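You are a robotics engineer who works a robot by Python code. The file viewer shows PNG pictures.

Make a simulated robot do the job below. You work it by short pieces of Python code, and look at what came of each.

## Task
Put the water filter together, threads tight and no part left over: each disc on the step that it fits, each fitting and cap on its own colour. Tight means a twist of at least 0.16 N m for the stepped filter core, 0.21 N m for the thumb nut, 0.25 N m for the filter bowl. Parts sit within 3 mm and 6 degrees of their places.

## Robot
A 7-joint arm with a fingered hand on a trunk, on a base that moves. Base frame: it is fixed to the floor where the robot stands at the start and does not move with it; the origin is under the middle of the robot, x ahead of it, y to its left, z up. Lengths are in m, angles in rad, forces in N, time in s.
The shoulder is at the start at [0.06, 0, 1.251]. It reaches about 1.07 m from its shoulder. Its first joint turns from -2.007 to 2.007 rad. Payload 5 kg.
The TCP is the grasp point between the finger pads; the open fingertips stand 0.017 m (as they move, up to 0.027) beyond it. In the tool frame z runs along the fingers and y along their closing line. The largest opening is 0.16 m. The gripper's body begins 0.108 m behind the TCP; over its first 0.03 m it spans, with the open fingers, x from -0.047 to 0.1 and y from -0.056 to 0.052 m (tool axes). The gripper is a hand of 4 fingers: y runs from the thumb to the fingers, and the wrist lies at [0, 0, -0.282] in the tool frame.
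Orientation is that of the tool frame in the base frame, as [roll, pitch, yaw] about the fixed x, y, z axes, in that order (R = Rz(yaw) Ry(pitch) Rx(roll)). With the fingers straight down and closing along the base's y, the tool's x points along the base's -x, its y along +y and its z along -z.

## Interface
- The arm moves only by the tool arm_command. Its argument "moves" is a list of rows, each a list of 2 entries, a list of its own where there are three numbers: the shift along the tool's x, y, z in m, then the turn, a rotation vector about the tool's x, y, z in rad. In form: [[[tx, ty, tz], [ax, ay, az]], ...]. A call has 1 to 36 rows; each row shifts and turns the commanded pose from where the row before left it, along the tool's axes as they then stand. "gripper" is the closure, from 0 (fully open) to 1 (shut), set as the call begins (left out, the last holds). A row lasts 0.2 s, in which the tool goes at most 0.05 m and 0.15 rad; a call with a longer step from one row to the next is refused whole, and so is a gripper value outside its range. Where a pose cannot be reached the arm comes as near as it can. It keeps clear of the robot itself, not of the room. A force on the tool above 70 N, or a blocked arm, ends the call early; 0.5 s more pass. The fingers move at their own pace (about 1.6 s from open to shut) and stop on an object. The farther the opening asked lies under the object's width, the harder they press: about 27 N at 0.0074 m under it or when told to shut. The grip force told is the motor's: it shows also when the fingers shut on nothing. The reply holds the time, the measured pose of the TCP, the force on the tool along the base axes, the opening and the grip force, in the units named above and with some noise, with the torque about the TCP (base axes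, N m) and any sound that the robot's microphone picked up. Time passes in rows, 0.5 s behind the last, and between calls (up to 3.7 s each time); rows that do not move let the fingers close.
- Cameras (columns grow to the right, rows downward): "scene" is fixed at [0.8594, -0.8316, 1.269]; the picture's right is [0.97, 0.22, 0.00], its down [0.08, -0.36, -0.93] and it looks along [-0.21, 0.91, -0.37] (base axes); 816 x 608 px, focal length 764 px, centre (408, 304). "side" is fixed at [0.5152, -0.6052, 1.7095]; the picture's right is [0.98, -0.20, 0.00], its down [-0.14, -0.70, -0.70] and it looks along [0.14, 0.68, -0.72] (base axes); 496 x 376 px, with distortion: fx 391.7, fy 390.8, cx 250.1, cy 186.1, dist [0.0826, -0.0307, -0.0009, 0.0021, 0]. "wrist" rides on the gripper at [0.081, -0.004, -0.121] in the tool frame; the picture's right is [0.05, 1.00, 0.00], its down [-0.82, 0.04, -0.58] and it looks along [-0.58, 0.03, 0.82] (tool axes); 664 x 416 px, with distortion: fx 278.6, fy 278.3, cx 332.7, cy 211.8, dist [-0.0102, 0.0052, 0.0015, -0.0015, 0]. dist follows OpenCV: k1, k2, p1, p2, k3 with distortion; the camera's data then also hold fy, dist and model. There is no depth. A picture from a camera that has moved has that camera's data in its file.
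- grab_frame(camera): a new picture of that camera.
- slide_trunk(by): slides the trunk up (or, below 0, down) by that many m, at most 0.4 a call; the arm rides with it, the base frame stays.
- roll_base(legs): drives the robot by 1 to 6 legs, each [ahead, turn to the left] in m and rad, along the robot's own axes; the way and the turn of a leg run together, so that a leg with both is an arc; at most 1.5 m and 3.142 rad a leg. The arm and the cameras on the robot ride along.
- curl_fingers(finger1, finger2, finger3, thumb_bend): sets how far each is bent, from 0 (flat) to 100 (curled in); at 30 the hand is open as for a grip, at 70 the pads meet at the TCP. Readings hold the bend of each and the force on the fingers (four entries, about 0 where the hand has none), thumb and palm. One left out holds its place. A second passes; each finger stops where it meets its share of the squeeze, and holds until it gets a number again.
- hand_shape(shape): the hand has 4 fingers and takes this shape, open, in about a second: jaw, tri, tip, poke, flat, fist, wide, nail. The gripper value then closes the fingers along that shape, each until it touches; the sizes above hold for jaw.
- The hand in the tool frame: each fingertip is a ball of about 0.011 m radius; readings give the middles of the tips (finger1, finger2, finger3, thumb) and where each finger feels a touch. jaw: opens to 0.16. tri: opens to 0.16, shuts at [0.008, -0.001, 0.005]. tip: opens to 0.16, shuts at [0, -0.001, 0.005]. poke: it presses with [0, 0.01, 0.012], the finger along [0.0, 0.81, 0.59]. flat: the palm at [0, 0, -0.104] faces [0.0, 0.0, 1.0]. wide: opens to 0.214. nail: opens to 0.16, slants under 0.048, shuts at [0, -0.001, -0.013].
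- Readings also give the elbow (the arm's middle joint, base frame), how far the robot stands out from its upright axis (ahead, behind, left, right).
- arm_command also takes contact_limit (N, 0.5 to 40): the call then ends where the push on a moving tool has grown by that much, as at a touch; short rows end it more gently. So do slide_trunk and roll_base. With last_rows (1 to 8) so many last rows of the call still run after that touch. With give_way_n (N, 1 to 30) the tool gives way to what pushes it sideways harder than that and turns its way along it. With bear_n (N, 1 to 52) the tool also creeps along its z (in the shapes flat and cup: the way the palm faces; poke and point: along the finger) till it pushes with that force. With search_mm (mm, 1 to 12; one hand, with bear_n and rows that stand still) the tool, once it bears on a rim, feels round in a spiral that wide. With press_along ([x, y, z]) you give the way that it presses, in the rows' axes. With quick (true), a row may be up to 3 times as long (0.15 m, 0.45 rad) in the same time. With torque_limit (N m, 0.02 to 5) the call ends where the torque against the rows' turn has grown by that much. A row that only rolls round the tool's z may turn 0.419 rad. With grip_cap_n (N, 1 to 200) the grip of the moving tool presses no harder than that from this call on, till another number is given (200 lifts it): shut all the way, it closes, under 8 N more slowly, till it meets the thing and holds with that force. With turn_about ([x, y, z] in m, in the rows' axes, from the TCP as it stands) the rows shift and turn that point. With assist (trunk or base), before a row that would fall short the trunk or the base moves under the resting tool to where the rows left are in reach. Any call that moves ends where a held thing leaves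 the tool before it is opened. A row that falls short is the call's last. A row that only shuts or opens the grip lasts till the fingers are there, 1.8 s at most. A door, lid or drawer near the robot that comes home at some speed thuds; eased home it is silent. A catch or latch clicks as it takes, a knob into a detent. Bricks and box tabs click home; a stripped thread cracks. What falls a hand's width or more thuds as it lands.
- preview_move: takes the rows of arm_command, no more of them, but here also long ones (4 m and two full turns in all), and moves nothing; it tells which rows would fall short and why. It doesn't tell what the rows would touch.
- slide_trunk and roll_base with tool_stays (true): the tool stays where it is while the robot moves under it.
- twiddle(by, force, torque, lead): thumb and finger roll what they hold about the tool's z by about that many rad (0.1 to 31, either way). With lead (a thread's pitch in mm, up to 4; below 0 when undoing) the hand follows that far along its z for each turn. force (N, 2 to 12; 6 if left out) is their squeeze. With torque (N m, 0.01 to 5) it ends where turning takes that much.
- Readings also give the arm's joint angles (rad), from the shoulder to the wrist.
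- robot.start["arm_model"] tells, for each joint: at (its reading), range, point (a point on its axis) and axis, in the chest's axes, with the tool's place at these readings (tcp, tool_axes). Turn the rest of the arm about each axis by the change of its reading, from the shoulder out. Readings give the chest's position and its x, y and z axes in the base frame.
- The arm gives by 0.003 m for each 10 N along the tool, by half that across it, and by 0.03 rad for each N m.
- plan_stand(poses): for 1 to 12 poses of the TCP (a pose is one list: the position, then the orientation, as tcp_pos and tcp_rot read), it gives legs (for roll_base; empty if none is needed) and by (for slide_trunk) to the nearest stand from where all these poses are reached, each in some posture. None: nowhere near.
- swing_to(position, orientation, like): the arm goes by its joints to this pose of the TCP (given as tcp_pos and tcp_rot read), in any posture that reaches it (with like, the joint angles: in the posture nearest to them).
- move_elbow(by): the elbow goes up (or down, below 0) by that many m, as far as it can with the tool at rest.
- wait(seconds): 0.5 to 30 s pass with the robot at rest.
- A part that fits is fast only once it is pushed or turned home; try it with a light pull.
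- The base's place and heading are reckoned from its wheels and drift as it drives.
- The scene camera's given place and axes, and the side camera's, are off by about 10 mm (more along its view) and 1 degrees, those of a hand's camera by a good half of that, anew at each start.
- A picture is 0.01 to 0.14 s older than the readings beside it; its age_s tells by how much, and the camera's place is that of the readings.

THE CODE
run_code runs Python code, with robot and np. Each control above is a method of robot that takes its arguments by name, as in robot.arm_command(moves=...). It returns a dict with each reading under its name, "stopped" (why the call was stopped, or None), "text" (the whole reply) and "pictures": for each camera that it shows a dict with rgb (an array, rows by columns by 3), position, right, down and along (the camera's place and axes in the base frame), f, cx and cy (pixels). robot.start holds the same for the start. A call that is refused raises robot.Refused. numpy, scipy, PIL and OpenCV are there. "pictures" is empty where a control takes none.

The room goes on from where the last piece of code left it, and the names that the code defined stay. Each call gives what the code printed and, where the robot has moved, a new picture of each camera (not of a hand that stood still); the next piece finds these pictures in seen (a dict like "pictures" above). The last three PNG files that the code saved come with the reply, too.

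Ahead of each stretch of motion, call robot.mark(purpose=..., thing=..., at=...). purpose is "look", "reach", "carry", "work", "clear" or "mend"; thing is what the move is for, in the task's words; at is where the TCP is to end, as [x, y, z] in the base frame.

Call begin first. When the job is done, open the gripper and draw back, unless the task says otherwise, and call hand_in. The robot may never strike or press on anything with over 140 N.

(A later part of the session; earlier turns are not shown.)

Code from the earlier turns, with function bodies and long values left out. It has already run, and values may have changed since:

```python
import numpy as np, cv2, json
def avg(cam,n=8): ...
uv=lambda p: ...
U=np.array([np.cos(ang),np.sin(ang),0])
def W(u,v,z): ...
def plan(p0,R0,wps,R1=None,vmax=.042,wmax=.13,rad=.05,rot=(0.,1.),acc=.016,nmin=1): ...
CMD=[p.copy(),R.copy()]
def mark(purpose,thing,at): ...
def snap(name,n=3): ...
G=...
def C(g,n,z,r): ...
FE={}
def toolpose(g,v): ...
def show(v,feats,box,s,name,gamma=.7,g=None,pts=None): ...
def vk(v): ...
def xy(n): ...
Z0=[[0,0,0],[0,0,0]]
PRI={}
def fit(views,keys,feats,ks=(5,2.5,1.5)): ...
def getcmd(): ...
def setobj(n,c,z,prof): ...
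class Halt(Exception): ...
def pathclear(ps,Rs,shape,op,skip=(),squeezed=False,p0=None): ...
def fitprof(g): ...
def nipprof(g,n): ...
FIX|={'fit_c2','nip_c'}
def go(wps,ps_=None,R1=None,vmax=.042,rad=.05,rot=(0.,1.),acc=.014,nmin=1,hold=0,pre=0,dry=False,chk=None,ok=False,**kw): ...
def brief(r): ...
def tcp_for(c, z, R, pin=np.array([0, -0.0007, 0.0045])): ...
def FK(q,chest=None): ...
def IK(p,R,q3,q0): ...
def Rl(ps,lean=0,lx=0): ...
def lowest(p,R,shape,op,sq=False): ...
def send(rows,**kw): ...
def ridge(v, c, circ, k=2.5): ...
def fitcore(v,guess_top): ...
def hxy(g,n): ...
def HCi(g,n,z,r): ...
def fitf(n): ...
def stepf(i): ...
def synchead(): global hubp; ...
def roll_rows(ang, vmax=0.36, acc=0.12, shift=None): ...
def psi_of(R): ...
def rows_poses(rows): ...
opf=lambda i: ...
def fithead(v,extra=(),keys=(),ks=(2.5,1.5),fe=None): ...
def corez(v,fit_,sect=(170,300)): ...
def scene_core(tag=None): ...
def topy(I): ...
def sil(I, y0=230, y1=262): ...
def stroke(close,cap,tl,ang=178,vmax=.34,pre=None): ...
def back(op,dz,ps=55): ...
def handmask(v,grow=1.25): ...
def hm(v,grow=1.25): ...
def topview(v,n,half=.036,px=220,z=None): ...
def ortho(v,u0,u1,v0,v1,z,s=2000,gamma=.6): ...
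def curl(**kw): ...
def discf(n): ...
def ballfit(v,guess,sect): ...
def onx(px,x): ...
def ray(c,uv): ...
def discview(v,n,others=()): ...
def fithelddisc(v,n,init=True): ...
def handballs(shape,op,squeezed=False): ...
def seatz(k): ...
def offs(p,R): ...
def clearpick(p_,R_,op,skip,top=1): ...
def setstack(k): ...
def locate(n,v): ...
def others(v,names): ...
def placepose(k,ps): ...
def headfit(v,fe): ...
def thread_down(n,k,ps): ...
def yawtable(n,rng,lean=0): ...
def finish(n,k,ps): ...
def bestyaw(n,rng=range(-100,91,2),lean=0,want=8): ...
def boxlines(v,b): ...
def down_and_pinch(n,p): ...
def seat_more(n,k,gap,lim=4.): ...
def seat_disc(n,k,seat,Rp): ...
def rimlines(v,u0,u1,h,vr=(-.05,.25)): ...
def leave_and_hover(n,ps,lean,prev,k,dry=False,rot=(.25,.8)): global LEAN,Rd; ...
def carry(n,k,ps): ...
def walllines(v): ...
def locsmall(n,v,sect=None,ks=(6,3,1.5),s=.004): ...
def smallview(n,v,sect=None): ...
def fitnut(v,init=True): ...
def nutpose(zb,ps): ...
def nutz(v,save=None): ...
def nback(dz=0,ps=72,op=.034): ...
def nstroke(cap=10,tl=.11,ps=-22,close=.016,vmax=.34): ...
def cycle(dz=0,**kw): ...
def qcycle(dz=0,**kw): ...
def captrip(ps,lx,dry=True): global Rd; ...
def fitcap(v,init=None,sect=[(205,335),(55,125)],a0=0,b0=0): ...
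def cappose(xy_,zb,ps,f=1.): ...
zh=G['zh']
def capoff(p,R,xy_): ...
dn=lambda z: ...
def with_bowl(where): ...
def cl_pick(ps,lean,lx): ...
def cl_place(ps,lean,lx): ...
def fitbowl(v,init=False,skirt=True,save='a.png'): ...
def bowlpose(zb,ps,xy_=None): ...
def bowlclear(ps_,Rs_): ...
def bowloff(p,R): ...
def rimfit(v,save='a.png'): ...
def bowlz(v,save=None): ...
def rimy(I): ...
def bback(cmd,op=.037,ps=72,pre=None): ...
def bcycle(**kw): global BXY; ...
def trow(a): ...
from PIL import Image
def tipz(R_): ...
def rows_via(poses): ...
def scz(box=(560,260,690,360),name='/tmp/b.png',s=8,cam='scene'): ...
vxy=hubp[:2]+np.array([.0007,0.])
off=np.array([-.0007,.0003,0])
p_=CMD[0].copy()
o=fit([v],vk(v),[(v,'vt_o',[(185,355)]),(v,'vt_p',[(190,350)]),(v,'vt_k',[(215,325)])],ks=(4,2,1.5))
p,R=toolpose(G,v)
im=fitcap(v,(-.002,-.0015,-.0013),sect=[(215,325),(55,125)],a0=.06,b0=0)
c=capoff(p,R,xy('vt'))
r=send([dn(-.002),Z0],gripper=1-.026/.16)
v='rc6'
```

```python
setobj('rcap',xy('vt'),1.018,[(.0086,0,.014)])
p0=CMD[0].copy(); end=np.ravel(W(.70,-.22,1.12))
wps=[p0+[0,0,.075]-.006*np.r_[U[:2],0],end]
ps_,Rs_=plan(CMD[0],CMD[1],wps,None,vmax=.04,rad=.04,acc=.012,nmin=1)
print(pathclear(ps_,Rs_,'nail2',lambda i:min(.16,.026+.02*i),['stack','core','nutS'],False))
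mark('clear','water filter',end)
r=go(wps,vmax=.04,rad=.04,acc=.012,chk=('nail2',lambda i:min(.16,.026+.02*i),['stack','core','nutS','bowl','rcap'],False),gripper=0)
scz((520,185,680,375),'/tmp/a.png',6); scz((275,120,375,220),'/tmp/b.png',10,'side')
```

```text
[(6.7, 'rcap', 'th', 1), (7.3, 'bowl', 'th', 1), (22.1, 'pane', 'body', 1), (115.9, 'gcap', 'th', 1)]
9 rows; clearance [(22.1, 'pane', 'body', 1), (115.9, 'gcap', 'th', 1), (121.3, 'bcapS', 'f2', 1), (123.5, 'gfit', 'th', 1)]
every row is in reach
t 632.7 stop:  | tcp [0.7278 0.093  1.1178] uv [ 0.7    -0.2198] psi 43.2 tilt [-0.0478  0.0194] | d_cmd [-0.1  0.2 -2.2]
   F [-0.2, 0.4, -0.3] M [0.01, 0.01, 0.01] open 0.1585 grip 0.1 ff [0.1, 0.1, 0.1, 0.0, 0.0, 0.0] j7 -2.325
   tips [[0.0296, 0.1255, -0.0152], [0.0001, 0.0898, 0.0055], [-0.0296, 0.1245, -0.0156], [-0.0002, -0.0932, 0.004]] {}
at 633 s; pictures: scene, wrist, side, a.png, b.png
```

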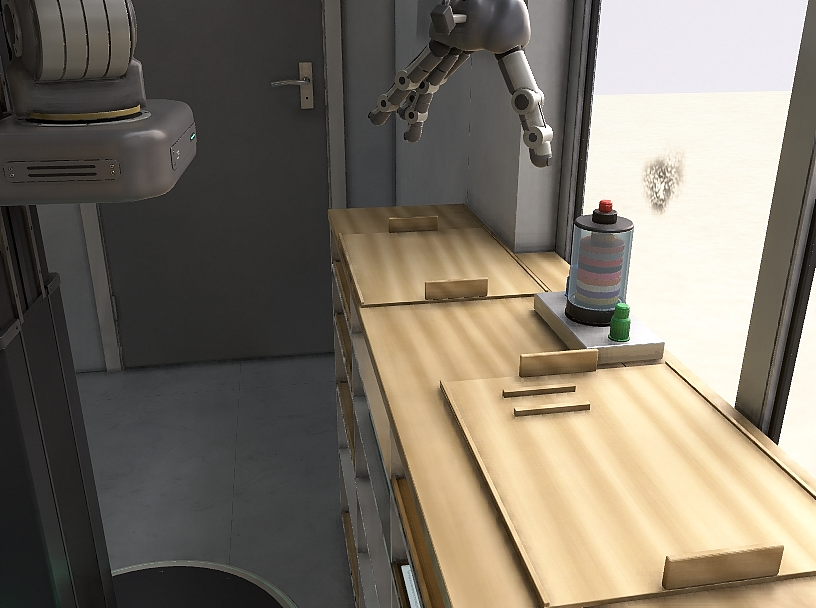

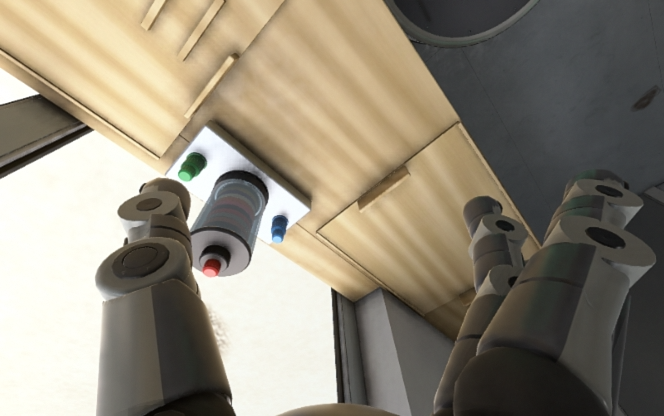

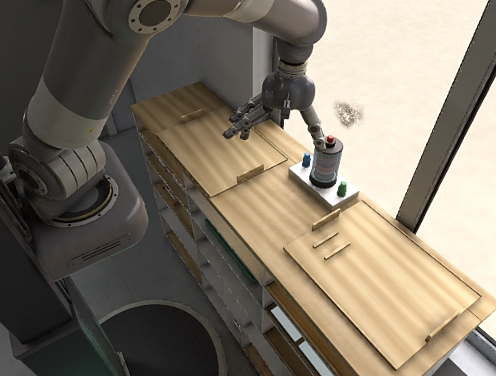

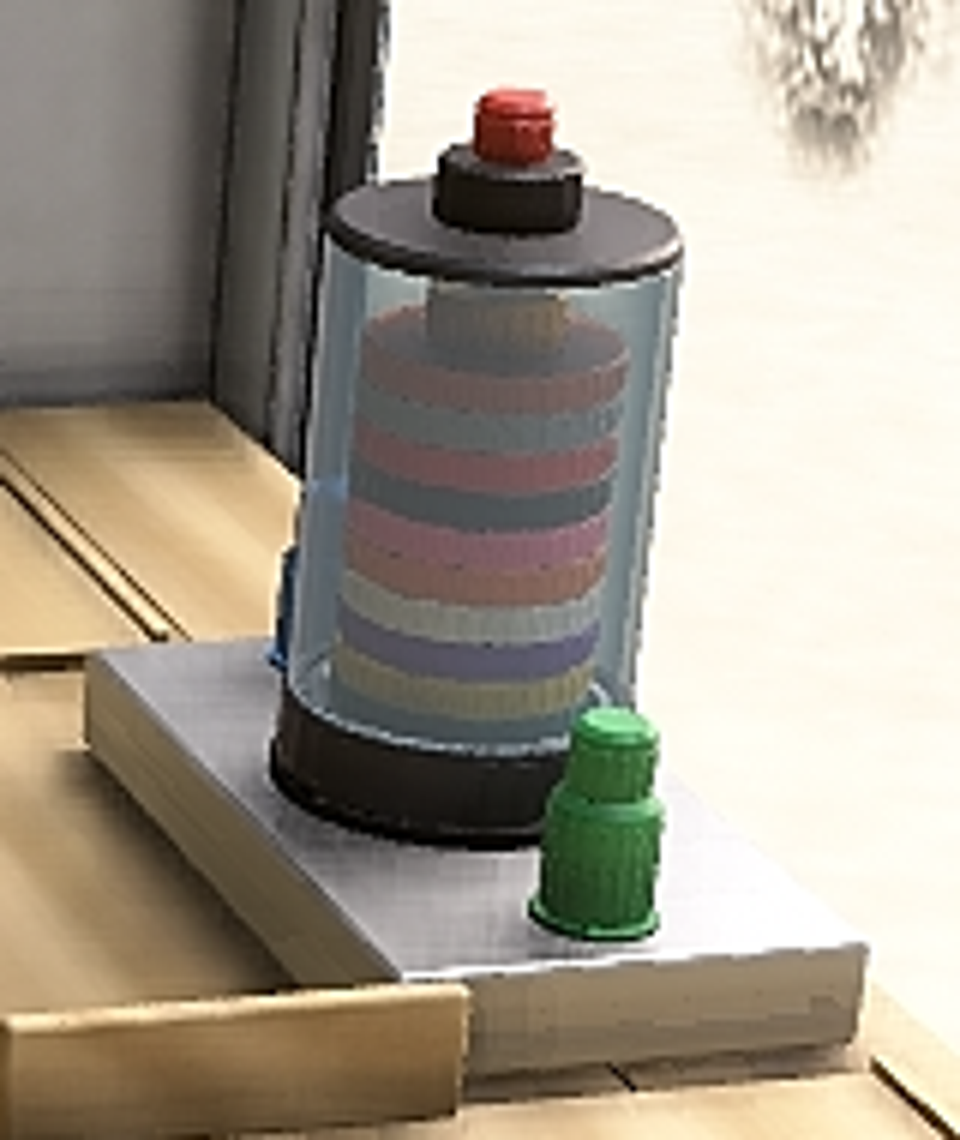

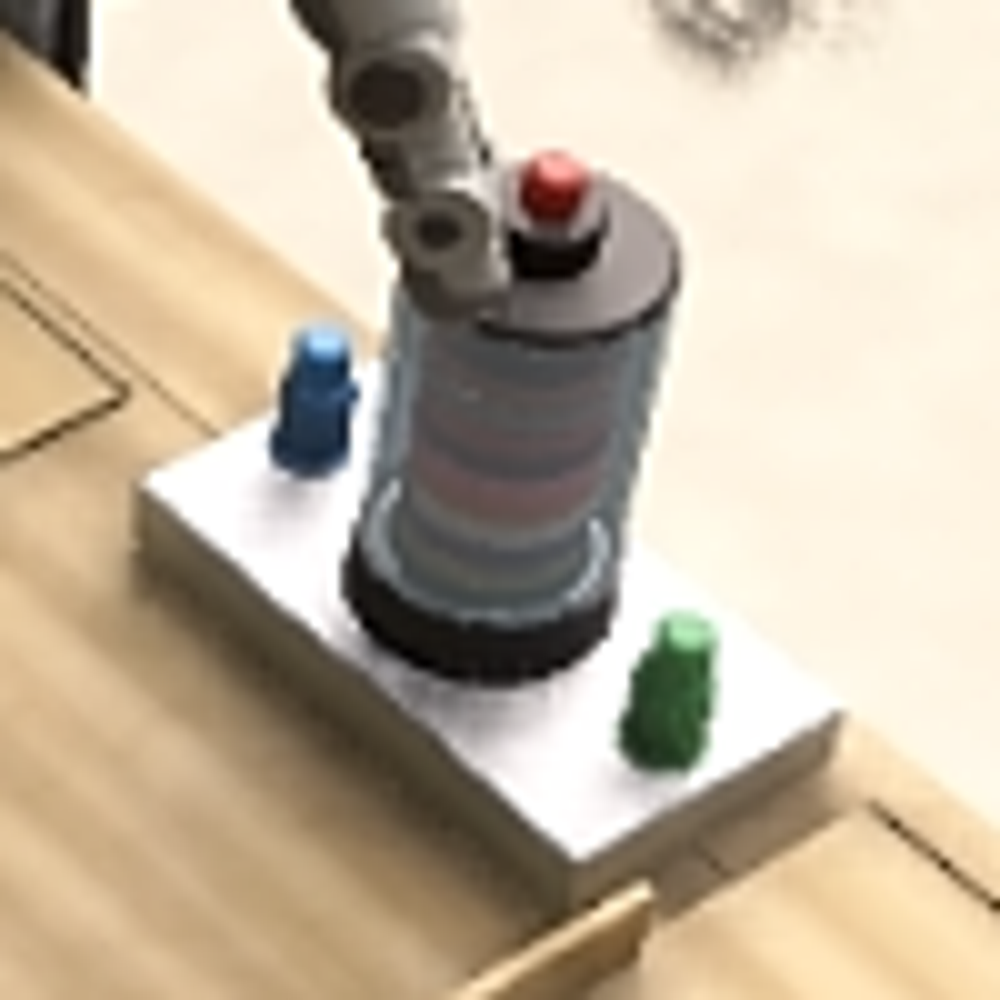

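```python
w,_=avg('wrist',6); a=np.clip(w['rgb'],0,255)
A=Image.fromarray((255*(a[60:135,600:664]/255)**.55).astype(np.uint8)).resize((640,750),Image.BICUBIC)
B=Image.fromarray(a[115:290,150:320].astype(np.uint8)).resize((728,750),Image.BICUBIC)
im=Image.new('RGB',(1368,750)); im.paste(A,(0,0)); im.paste(B,(640,0)); im.save('/tmp/a.png')
s1,_=avg('scene',3); Image.fromarray(np.hstack([np.array(robot.start['pictures']['scene']['rgb'])[170:608,310:816],np.clip(s1['rgb'],0,255)[170:608,310:816]]).astype(np.uint8)).resize((1518,657),Image.BICUBIC).save('/tmp/b.png')
s2,_=avg('side',3); Image.fromarray(np.hstack([np.array(robot.start['pictures']['side']['rgb']),np.clip(s2['rgb'],0,255)]).astype(np.uint8)).resize((1488,564),Image.BICUBIC).save('/tmp/c.png')
d=np.array(w['along'])+(645-w['cx'])/w['f']*np.array(w['right'])+(98-w['cy'])/w['f']*np.array(w['down']); o=np.array(w['position']); P=o-d*o[2]/d[2]; print('floor spot',P,uv(P),'px per cm',w['f']*.01/(-o[2]/d[2]))
```

```text
floor spot [-0.5788  0.7873  0.    ] [[-0.1967  0.9572  0.    ]] px per cm 2.2286887401193742
at 633 s; pictures: a.png, b.png, c.png
```

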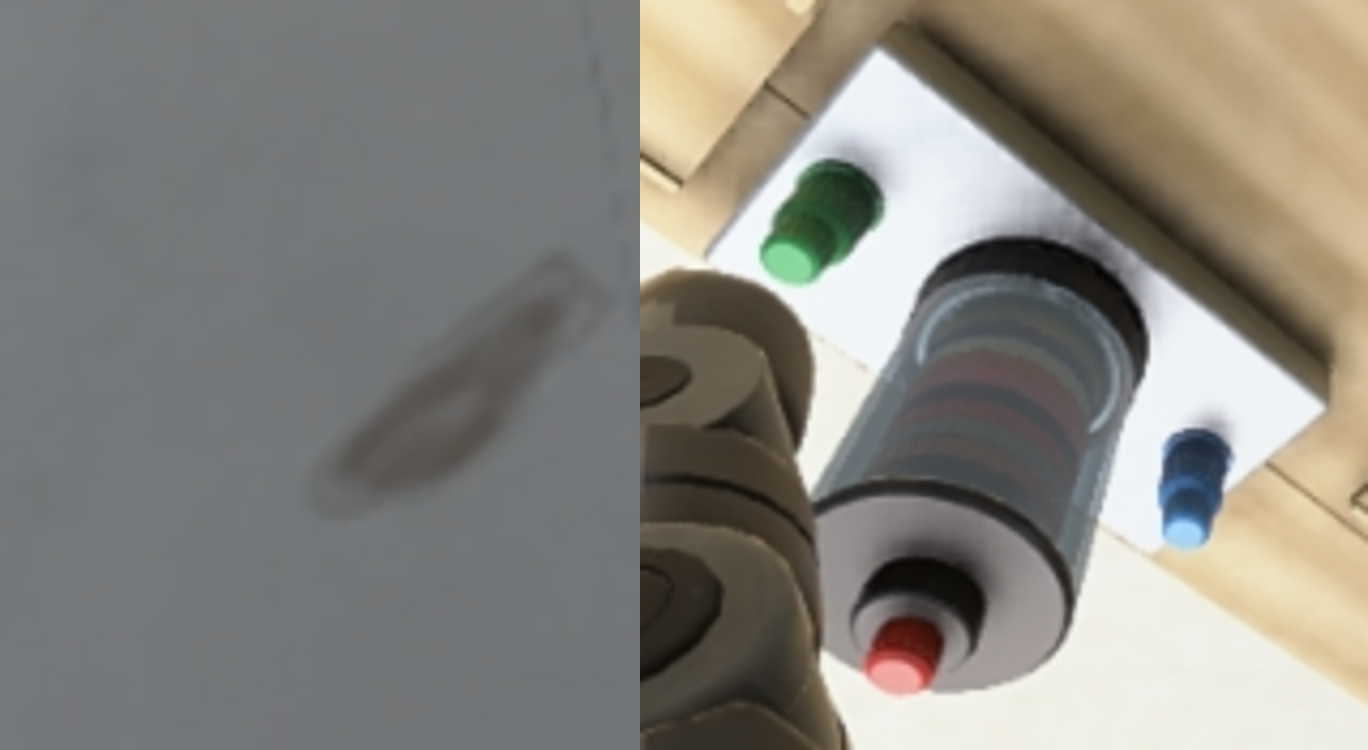

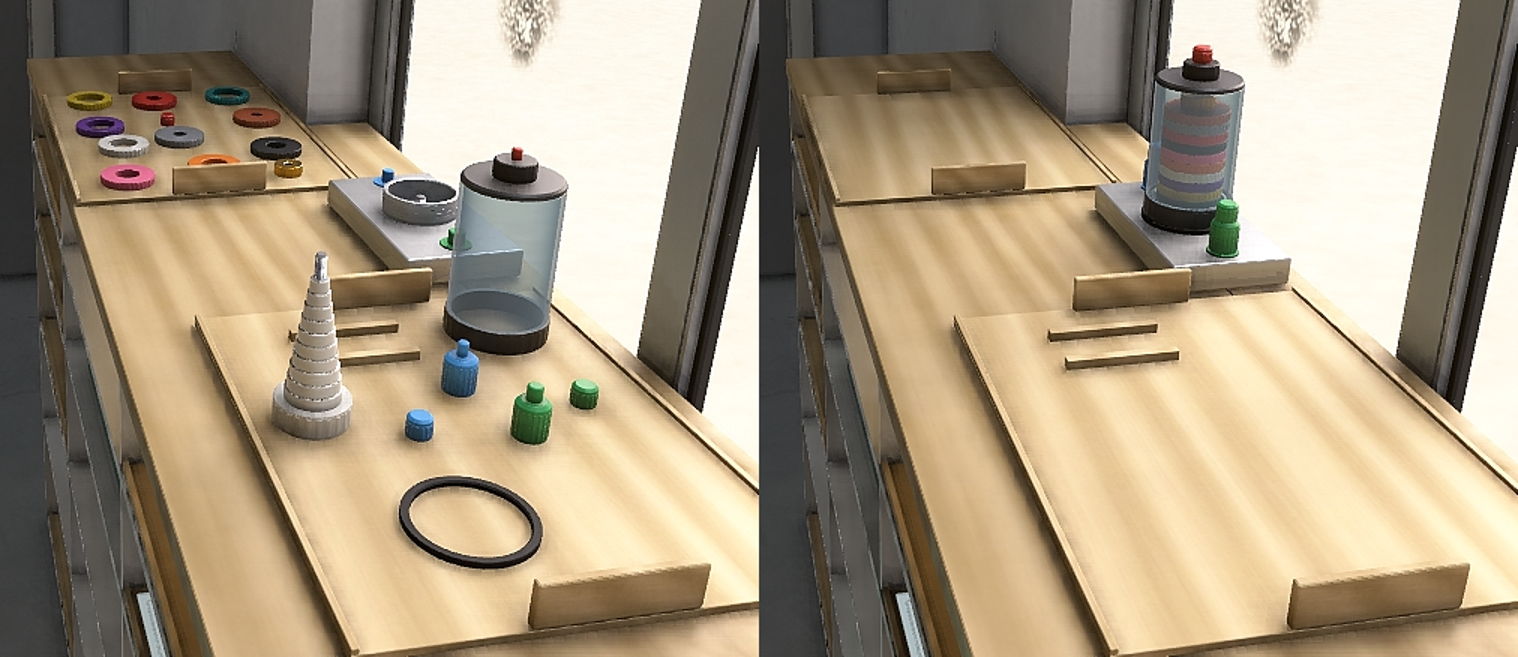

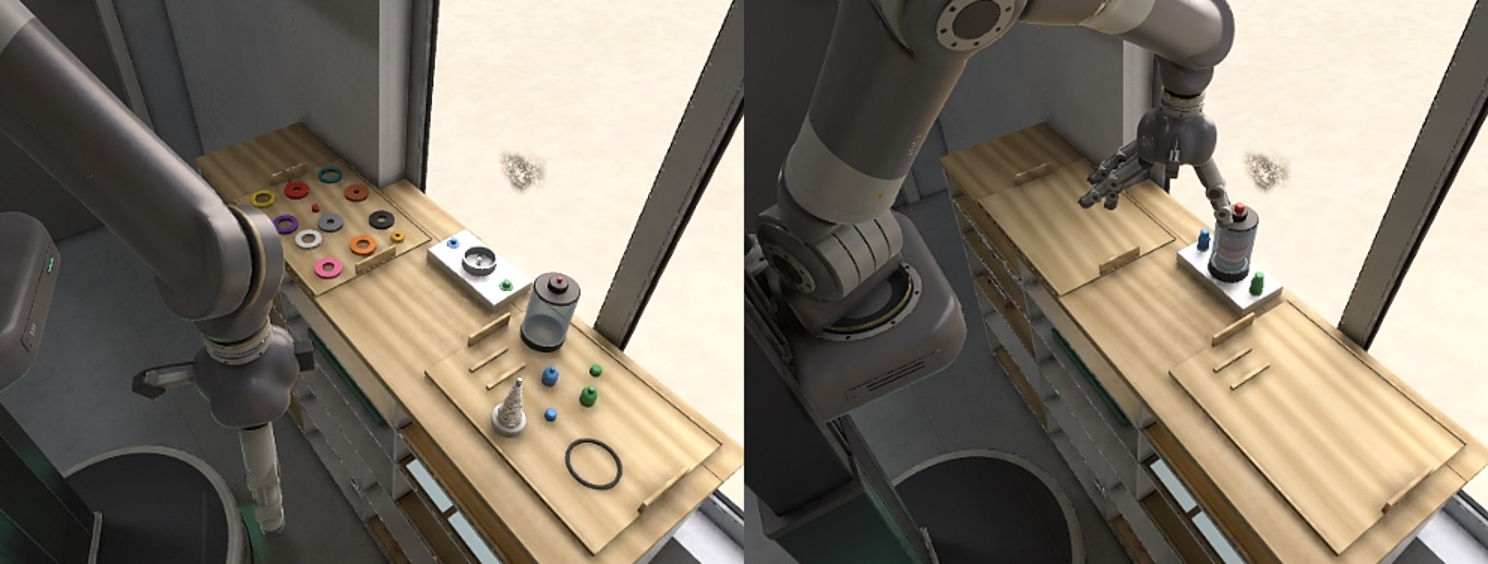

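Request:
hand_in()

```text
Handed in.
```

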